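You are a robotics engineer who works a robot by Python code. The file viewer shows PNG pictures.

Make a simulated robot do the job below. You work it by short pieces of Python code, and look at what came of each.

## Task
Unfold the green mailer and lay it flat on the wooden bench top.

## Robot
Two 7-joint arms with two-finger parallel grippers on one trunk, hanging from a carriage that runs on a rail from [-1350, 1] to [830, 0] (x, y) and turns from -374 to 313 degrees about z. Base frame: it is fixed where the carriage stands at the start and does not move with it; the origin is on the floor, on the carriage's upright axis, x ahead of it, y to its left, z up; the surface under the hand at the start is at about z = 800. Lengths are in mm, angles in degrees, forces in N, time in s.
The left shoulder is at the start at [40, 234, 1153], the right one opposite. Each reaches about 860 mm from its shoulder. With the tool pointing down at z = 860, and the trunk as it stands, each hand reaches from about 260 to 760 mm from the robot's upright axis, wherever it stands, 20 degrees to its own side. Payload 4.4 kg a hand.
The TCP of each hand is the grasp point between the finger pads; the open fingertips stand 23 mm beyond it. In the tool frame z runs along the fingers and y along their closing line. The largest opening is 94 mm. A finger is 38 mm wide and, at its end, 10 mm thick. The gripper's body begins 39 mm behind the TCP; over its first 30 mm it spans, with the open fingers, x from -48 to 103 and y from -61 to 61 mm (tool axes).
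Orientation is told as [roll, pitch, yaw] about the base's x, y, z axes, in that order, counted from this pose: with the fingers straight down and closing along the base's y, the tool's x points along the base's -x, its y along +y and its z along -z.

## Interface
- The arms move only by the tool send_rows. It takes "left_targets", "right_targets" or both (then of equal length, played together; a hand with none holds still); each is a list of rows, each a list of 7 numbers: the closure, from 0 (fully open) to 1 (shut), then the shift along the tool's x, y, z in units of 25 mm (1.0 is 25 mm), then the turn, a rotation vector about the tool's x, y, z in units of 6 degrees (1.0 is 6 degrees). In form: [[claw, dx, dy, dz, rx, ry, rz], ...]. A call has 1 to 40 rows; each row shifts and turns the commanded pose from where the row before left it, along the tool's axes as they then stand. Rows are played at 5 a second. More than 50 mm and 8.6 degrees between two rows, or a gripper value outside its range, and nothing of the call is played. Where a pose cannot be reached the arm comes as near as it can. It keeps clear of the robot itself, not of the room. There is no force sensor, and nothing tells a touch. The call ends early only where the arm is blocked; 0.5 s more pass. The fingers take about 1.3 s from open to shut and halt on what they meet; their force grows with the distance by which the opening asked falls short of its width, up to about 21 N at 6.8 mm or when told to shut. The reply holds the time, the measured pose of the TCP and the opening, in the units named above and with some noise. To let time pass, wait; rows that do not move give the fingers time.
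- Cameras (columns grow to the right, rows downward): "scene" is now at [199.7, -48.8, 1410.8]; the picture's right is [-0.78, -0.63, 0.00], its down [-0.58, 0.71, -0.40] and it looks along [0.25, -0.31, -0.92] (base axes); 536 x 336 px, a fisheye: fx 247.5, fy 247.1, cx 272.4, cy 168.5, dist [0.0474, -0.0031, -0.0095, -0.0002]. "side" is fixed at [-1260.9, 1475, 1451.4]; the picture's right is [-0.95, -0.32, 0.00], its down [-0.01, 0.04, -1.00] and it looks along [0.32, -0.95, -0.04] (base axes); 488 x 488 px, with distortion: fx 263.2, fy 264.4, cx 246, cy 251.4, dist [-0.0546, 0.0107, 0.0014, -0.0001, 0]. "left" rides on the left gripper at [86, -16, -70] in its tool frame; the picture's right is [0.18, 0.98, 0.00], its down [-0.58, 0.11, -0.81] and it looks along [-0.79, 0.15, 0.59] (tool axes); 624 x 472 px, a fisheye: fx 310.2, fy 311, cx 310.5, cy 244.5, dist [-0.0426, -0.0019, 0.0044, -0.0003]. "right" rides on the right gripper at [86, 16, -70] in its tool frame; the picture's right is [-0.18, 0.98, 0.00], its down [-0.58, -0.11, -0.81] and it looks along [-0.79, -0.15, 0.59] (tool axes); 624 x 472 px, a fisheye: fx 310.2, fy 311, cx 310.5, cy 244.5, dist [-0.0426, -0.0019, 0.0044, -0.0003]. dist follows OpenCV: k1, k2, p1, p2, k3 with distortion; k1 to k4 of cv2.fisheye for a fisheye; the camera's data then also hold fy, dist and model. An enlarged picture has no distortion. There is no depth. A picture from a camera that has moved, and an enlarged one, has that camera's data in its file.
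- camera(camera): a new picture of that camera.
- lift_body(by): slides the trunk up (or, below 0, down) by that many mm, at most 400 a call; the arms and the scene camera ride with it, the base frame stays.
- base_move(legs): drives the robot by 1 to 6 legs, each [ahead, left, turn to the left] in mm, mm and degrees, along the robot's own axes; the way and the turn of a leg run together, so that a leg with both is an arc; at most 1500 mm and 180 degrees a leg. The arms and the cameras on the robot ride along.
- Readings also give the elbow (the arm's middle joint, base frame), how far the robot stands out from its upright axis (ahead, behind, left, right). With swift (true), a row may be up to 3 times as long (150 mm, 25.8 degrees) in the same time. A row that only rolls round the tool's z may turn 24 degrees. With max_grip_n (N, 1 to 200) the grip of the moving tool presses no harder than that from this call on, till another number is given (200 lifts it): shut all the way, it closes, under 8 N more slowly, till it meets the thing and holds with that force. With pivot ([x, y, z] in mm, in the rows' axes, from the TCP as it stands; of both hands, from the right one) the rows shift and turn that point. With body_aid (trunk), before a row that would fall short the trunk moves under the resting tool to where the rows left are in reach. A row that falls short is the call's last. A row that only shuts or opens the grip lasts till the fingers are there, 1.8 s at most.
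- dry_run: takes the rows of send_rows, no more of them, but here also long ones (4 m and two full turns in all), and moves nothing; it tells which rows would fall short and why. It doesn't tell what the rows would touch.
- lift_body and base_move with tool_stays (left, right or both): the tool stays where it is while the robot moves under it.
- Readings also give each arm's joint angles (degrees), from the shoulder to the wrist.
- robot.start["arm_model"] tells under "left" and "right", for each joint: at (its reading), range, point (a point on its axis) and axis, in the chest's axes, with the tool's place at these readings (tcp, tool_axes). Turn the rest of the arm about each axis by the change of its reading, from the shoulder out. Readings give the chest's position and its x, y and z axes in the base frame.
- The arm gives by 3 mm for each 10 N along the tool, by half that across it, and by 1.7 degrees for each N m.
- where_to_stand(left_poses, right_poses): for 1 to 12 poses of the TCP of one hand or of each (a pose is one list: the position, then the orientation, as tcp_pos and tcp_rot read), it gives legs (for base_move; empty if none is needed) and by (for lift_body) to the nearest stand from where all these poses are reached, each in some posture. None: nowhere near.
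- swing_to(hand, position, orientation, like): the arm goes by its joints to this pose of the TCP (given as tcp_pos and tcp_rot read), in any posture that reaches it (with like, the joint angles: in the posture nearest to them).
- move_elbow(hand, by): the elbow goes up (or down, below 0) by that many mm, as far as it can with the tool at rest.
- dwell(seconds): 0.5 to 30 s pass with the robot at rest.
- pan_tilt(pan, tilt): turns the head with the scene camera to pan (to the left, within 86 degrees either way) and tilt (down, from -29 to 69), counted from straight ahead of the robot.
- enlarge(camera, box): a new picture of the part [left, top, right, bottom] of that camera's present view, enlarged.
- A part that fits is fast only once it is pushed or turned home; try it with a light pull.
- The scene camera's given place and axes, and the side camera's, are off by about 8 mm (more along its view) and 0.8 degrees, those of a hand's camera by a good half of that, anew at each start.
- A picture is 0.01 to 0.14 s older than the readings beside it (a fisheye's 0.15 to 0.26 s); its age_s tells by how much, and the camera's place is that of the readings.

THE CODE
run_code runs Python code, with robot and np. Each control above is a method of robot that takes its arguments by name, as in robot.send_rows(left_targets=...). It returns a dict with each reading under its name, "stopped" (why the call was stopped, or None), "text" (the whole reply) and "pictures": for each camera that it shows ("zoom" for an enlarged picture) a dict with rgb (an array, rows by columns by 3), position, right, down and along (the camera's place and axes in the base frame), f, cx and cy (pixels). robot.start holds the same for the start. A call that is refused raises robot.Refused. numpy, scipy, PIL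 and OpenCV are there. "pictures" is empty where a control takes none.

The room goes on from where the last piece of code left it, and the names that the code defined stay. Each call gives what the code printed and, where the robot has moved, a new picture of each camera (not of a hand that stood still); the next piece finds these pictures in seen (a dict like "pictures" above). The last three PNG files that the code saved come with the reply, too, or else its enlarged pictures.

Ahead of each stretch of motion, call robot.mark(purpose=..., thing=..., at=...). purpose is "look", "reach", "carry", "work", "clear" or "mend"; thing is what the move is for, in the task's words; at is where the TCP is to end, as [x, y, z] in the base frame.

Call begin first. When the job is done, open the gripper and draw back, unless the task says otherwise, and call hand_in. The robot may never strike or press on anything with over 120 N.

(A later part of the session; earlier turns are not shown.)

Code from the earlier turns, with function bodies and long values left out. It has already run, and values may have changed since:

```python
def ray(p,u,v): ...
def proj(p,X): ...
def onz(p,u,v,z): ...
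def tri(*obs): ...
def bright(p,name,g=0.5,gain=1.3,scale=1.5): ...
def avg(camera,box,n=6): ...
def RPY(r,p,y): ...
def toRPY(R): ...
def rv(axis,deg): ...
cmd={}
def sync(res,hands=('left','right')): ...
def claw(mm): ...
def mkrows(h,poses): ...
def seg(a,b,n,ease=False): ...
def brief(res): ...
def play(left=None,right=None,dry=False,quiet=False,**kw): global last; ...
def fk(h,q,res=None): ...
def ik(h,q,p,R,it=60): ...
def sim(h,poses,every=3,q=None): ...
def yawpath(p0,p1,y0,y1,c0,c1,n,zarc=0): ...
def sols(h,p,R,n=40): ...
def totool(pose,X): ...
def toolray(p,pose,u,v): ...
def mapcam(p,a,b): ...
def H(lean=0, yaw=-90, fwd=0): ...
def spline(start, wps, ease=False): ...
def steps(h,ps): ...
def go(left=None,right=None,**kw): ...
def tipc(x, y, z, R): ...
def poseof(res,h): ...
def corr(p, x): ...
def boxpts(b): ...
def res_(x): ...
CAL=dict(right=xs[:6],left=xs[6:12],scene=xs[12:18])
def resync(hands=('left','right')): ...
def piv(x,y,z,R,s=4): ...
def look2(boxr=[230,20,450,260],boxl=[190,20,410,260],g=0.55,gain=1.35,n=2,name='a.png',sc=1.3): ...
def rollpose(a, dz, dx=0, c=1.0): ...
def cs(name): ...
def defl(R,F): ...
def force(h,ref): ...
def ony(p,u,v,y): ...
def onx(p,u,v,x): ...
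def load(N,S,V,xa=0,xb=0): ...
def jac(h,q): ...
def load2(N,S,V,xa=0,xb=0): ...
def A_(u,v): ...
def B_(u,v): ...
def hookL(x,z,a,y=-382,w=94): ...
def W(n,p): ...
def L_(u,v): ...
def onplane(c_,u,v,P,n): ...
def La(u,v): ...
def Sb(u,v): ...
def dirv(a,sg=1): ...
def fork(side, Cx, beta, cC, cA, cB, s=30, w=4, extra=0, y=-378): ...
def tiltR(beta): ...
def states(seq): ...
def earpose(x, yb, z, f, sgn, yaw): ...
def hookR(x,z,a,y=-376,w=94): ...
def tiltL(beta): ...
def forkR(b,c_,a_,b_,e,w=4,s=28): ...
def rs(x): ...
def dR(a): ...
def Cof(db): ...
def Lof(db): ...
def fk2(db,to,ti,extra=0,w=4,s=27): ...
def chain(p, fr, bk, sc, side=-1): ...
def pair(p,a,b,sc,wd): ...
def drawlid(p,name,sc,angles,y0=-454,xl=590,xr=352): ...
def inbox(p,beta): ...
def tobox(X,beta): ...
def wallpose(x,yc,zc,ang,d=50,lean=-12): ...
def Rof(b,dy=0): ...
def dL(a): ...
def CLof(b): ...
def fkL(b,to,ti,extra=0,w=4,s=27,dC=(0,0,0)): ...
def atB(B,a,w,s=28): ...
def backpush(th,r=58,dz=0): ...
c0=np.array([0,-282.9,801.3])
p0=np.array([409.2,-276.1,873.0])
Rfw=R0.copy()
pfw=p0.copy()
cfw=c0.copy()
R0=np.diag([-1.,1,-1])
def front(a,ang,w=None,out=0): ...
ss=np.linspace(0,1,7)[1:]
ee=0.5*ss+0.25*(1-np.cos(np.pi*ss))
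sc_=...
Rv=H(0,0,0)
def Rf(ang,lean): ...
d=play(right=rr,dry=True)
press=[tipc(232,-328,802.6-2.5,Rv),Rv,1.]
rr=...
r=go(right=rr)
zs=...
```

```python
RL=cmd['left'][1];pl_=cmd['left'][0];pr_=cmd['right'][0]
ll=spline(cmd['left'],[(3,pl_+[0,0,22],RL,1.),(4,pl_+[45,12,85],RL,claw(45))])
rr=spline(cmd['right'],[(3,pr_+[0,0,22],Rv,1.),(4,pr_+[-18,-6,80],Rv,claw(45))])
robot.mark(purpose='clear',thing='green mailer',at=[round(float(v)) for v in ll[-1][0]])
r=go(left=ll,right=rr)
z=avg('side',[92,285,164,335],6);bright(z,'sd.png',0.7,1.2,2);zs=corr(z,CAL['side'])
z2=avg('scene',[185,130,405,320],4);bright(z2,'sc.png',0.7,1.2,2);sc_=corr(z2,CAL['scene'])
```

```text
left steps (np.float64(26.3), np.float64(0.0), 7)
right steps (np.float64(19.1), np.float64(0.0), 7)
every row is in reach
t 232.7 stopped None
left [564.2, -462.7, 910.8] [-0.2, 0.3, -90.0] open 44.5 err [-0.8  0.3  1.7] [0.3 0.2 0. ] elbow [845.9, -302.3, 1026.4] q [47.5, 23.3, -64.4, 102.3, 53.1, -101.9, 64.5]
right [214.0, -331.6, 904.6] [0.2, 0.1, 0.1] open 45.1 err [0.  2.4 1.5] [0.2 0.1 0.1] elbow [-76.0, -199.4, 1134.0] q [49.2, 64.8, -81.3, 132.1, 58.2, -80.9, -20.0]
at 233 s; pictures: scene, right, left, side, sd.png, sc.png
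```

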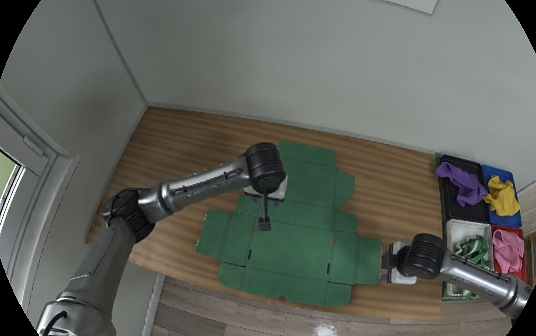

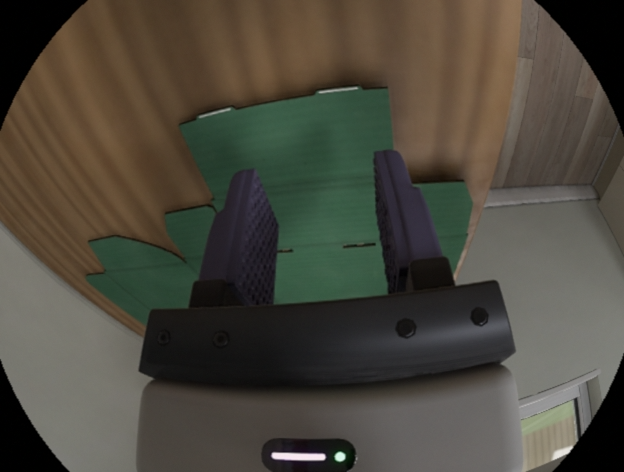

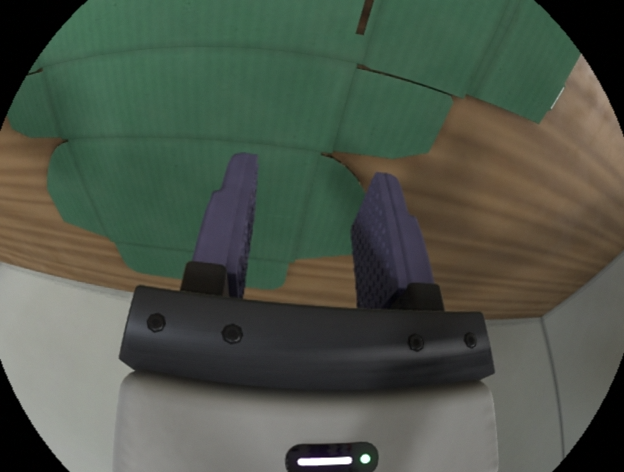

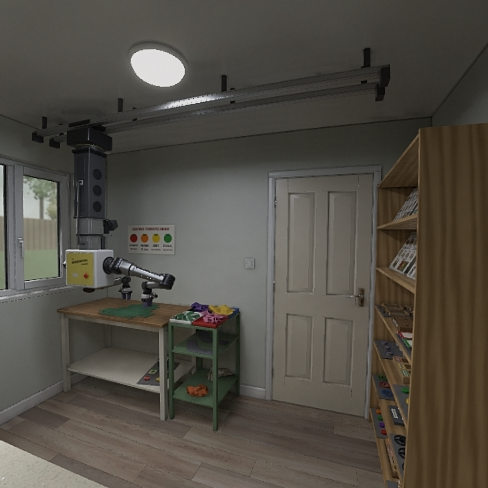

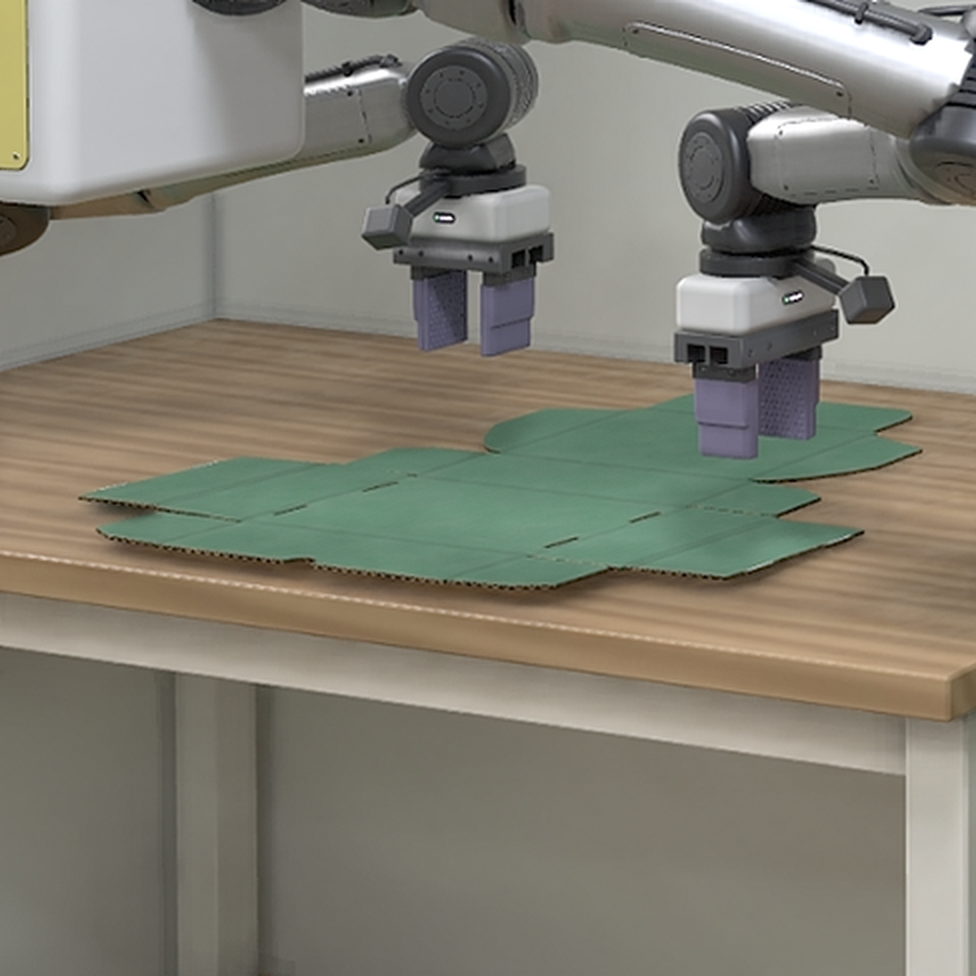

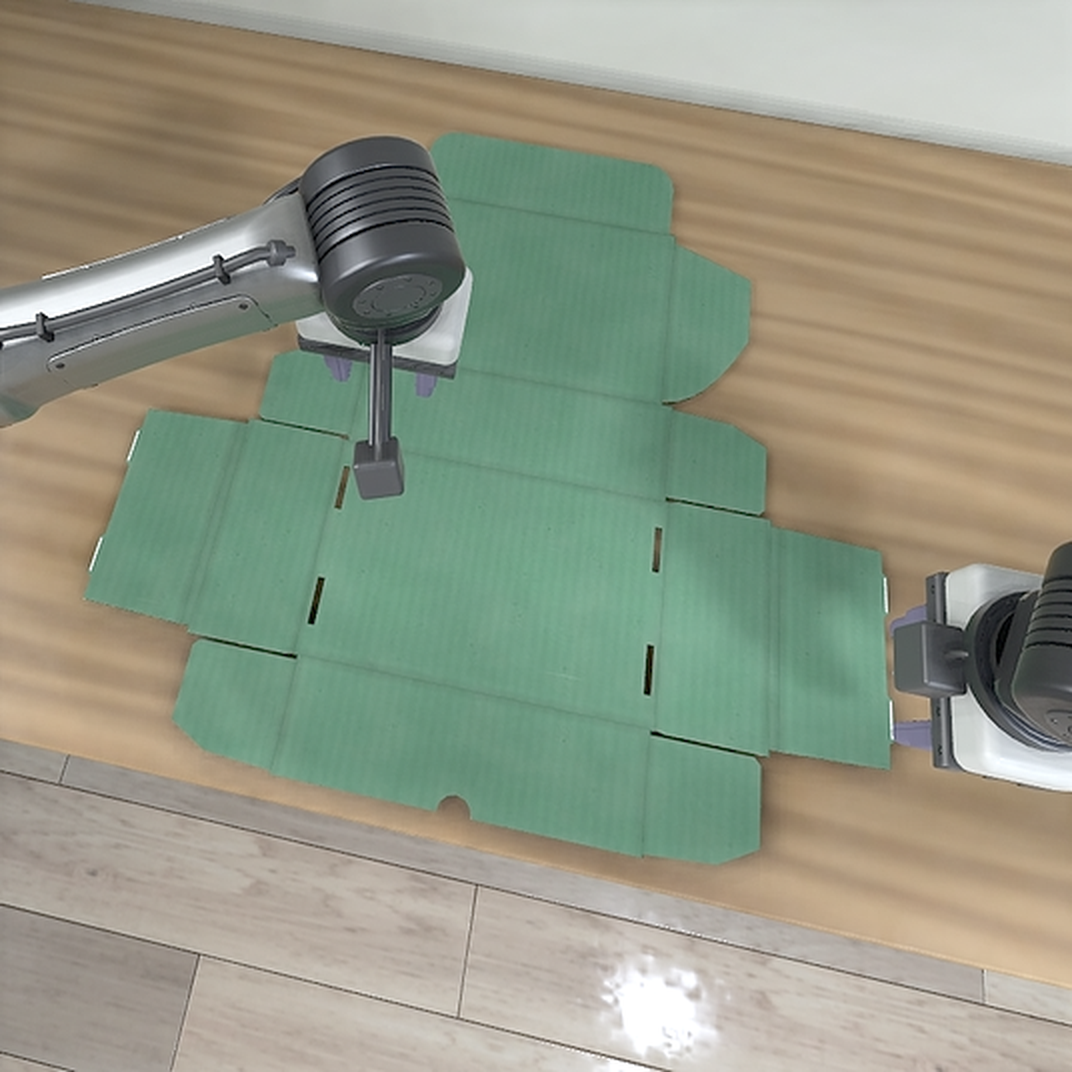

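```python
zp=corr(robot.enlarge(camera='side',box=[92,280,160,330])['pictures']['zoom'],CAL['side'])  # same view as the pressed picture
pairs={'L tip front':((82,577),(79,497),-287),'L ear corner':((101,617),(96,531),-230),'R ear front':((586,678),(556,587),-216),'R tip front':((768,663),(727,579),-290),'R tip back':((912,604),(864,532),-434),'R back ear':((866,566),(820,498),-488),'R wing':((975,517),(922,451),-630),'tuck R':((962,481),(912,416),-700),'lid corner R':((815,549),(766,482),-520),'L tip back':((252,524),(240,458),-431)}
for k,(a,b,y) in pairs.items():
    A=ony(zp,a[0]/2,a[1]/2,y);B=ony(zs,b[0]/2,b[1]/2,y);print(k,np.round(A),'rise',round(B[2]-A[2],1),'dx',round(B[0]-A[0],1))
za=avg('side',[96,305,128,325],8);zb=avg('side',[124,300,160,322],8)
bright({'rgb':np.hstack([za['rgb'],zb['rgb']])},'sd.png',0.7,1.2,1.6)
print('front edge',onz(sc_,275/2,773/2,811),onz(sc_,642/2,856/2,811))
```

```text
L tip front [ 736. -287.  807.] rise 6.4 dx -0.5
L ear corner [ 657. -230.  804.] rise 8.7 dx 0.2
R ear front [ 273. -216.  807.] rise 9.3 dx -0.9
R tip front [ 206. -290.  801.] rise 5.5 dx 0.1
R tip back [ 214. -434.  797.] rise -0.1 dx -0.5
R back ear [ 291. -488.  801.] rise -1.5 dx -0.0
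R wing [ 312. -630.  796.] rise -1.2 dx 0.9
tuck R [ 375. -700.  800.] rise -0.3 dx -1.2
lid corner R [ 357. -520.  798.] rise -2.0 dx 4.9
L tip back [ 746. -431.  805.] rise -1.3 dx -0.5
front edge [ 580.1 -214.9  811. ] [ 351.3 -217.5  811. ]
at 233 s; pictures: sd.png
```

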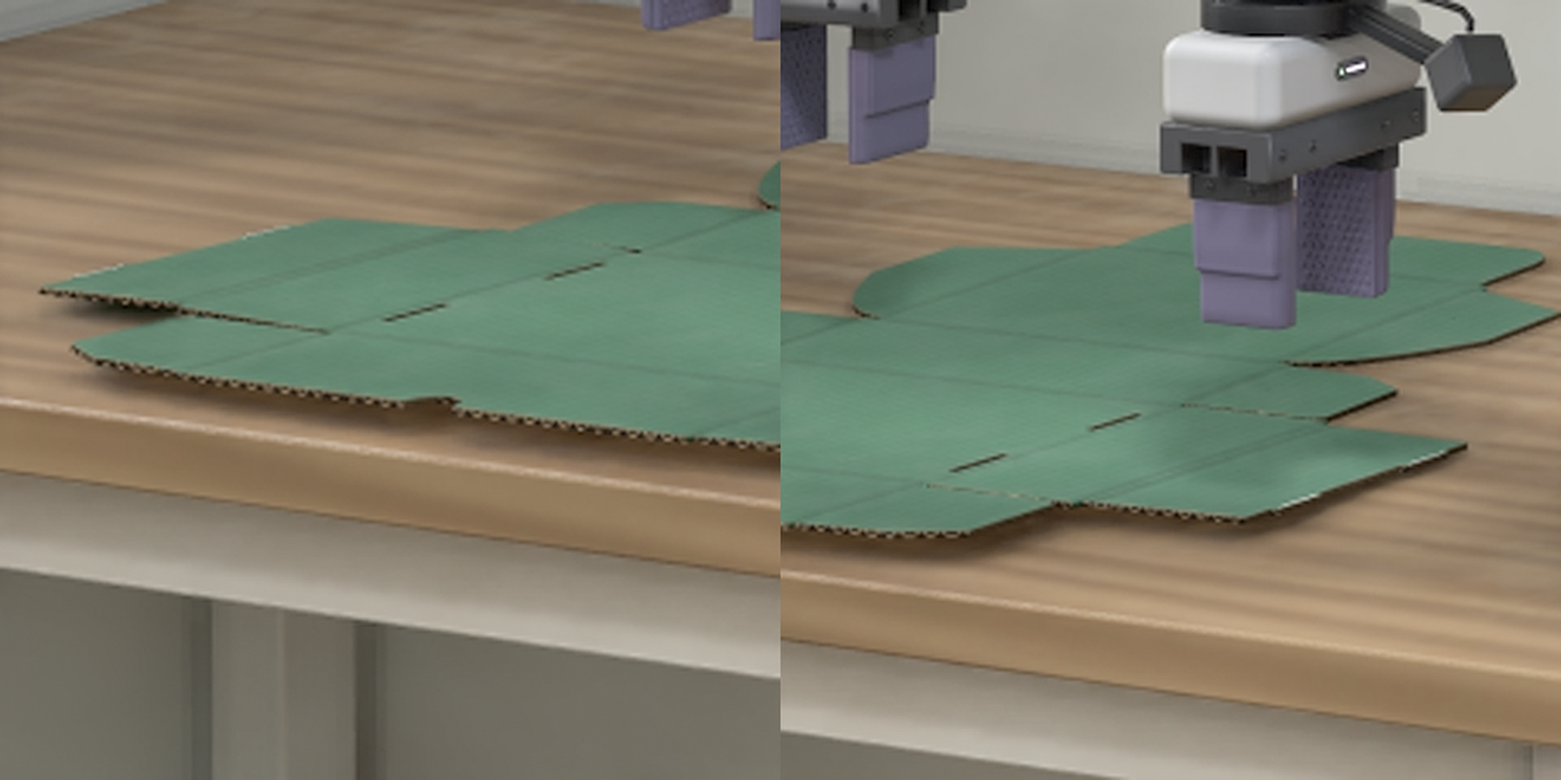

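```python
ll=spline(cmd['left'],[(7,[690,-425,985],RL,0.)])
rr=spline(cmd['right'],[(7,[160,-385,975],Rv,0.)])
robot.mark(purpose='clear',thing='green mailer',at=[690,-425,985])
r=go(left=ll,right=rr)
r=robot.dwell(seconds=4)
z=avg('side',[92,285,164,335],6);bright(z,'sd.png',0.7,1.2,2);zs2=corr(z,CAL['side'])
z2=avg('scene',[185,130,405,320],4);bright(z2,'sc.png',0.7,1.2,2)
print(r['left_opening'],r['right_opening'],r['time'])
```

```text
left steps (np.float64(21.6), np.float64(0.0), 7)
right steps (np.float64(14.8), np.float64(0.0), 7)
every row is in reach
t 234.5 stopped None
left [690.3, -425.6, 986.1] [-0.4, 0.0, -89.9] open 94.3 err [ 0.3 -0.6  1.1] [-0.   0.4  0.1] elbow [966.2, -260.2, 1091.2] q [51.8, 45.1, -61.1, 119.9, 67.3, -102.1, 64.1]
right [160.7, -384.4, 975.5] [0.2, 0.0, 0.1] open 93.9 err [0.7 0.6 0.5] [0.2 0.  0.1] elbow [-91.5, -186.3, 1181.8] q [57.7, 71.3, -74.5, 127.6, 72.8, -84.2, -32.8]
94.3 93.9 238.5
at 238 s; pictures: scene, right, left, side, sd.png, sc.png
```

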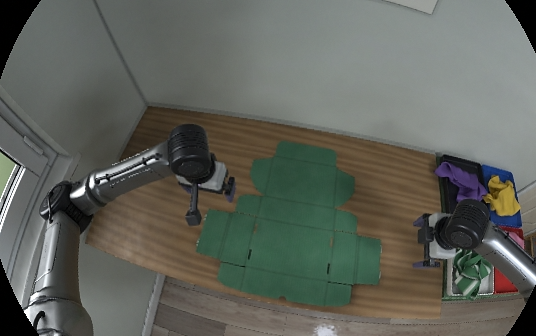

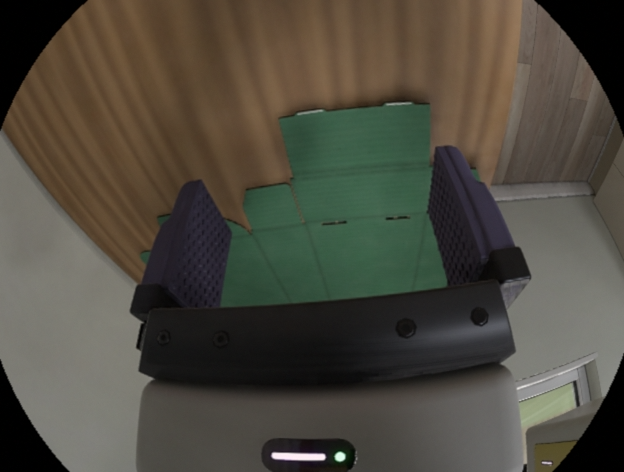

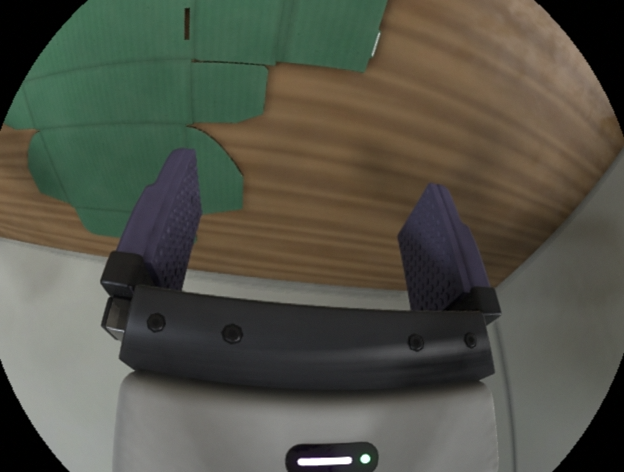

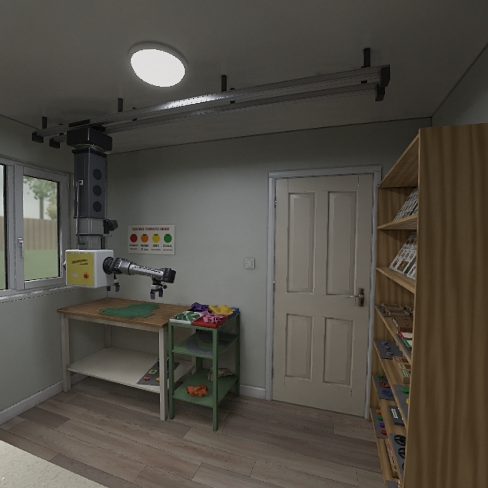

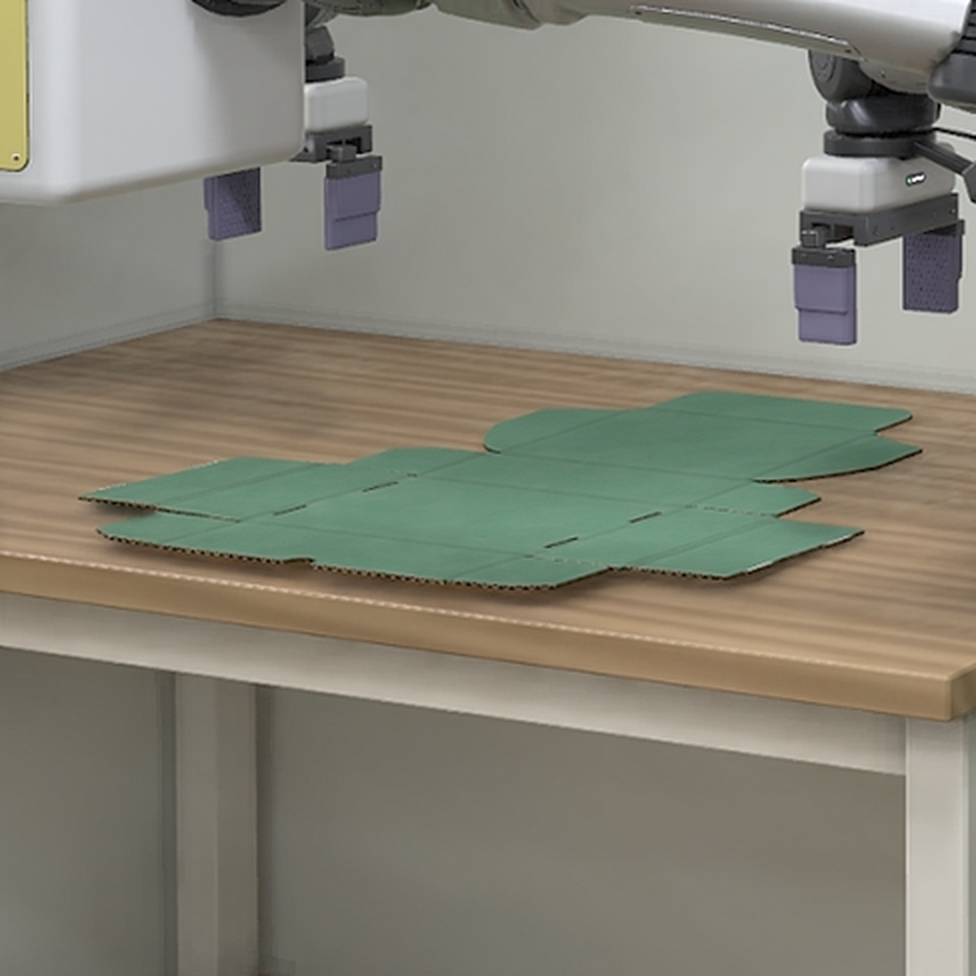

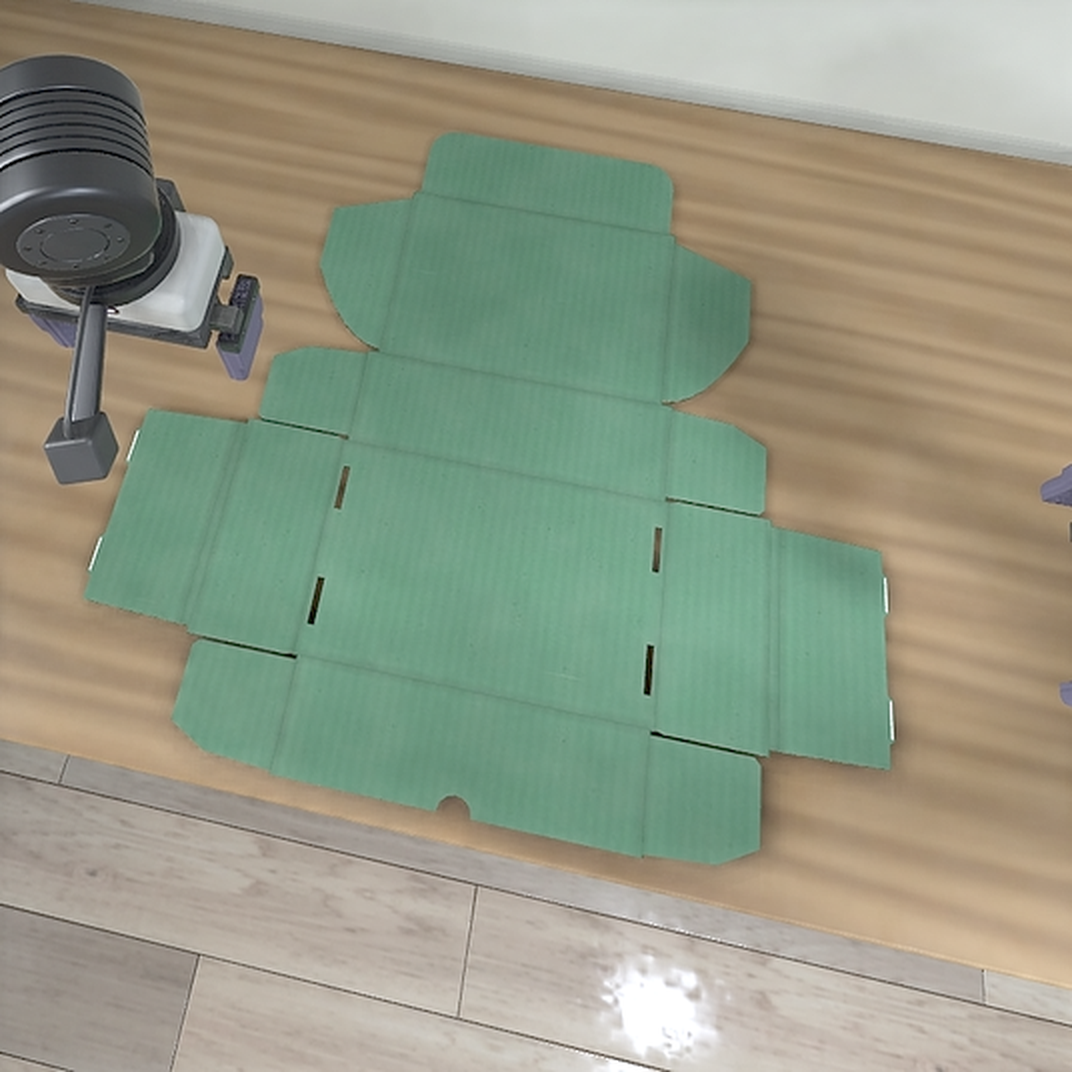

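Request:
hand_in()

```text
Handed in.
```

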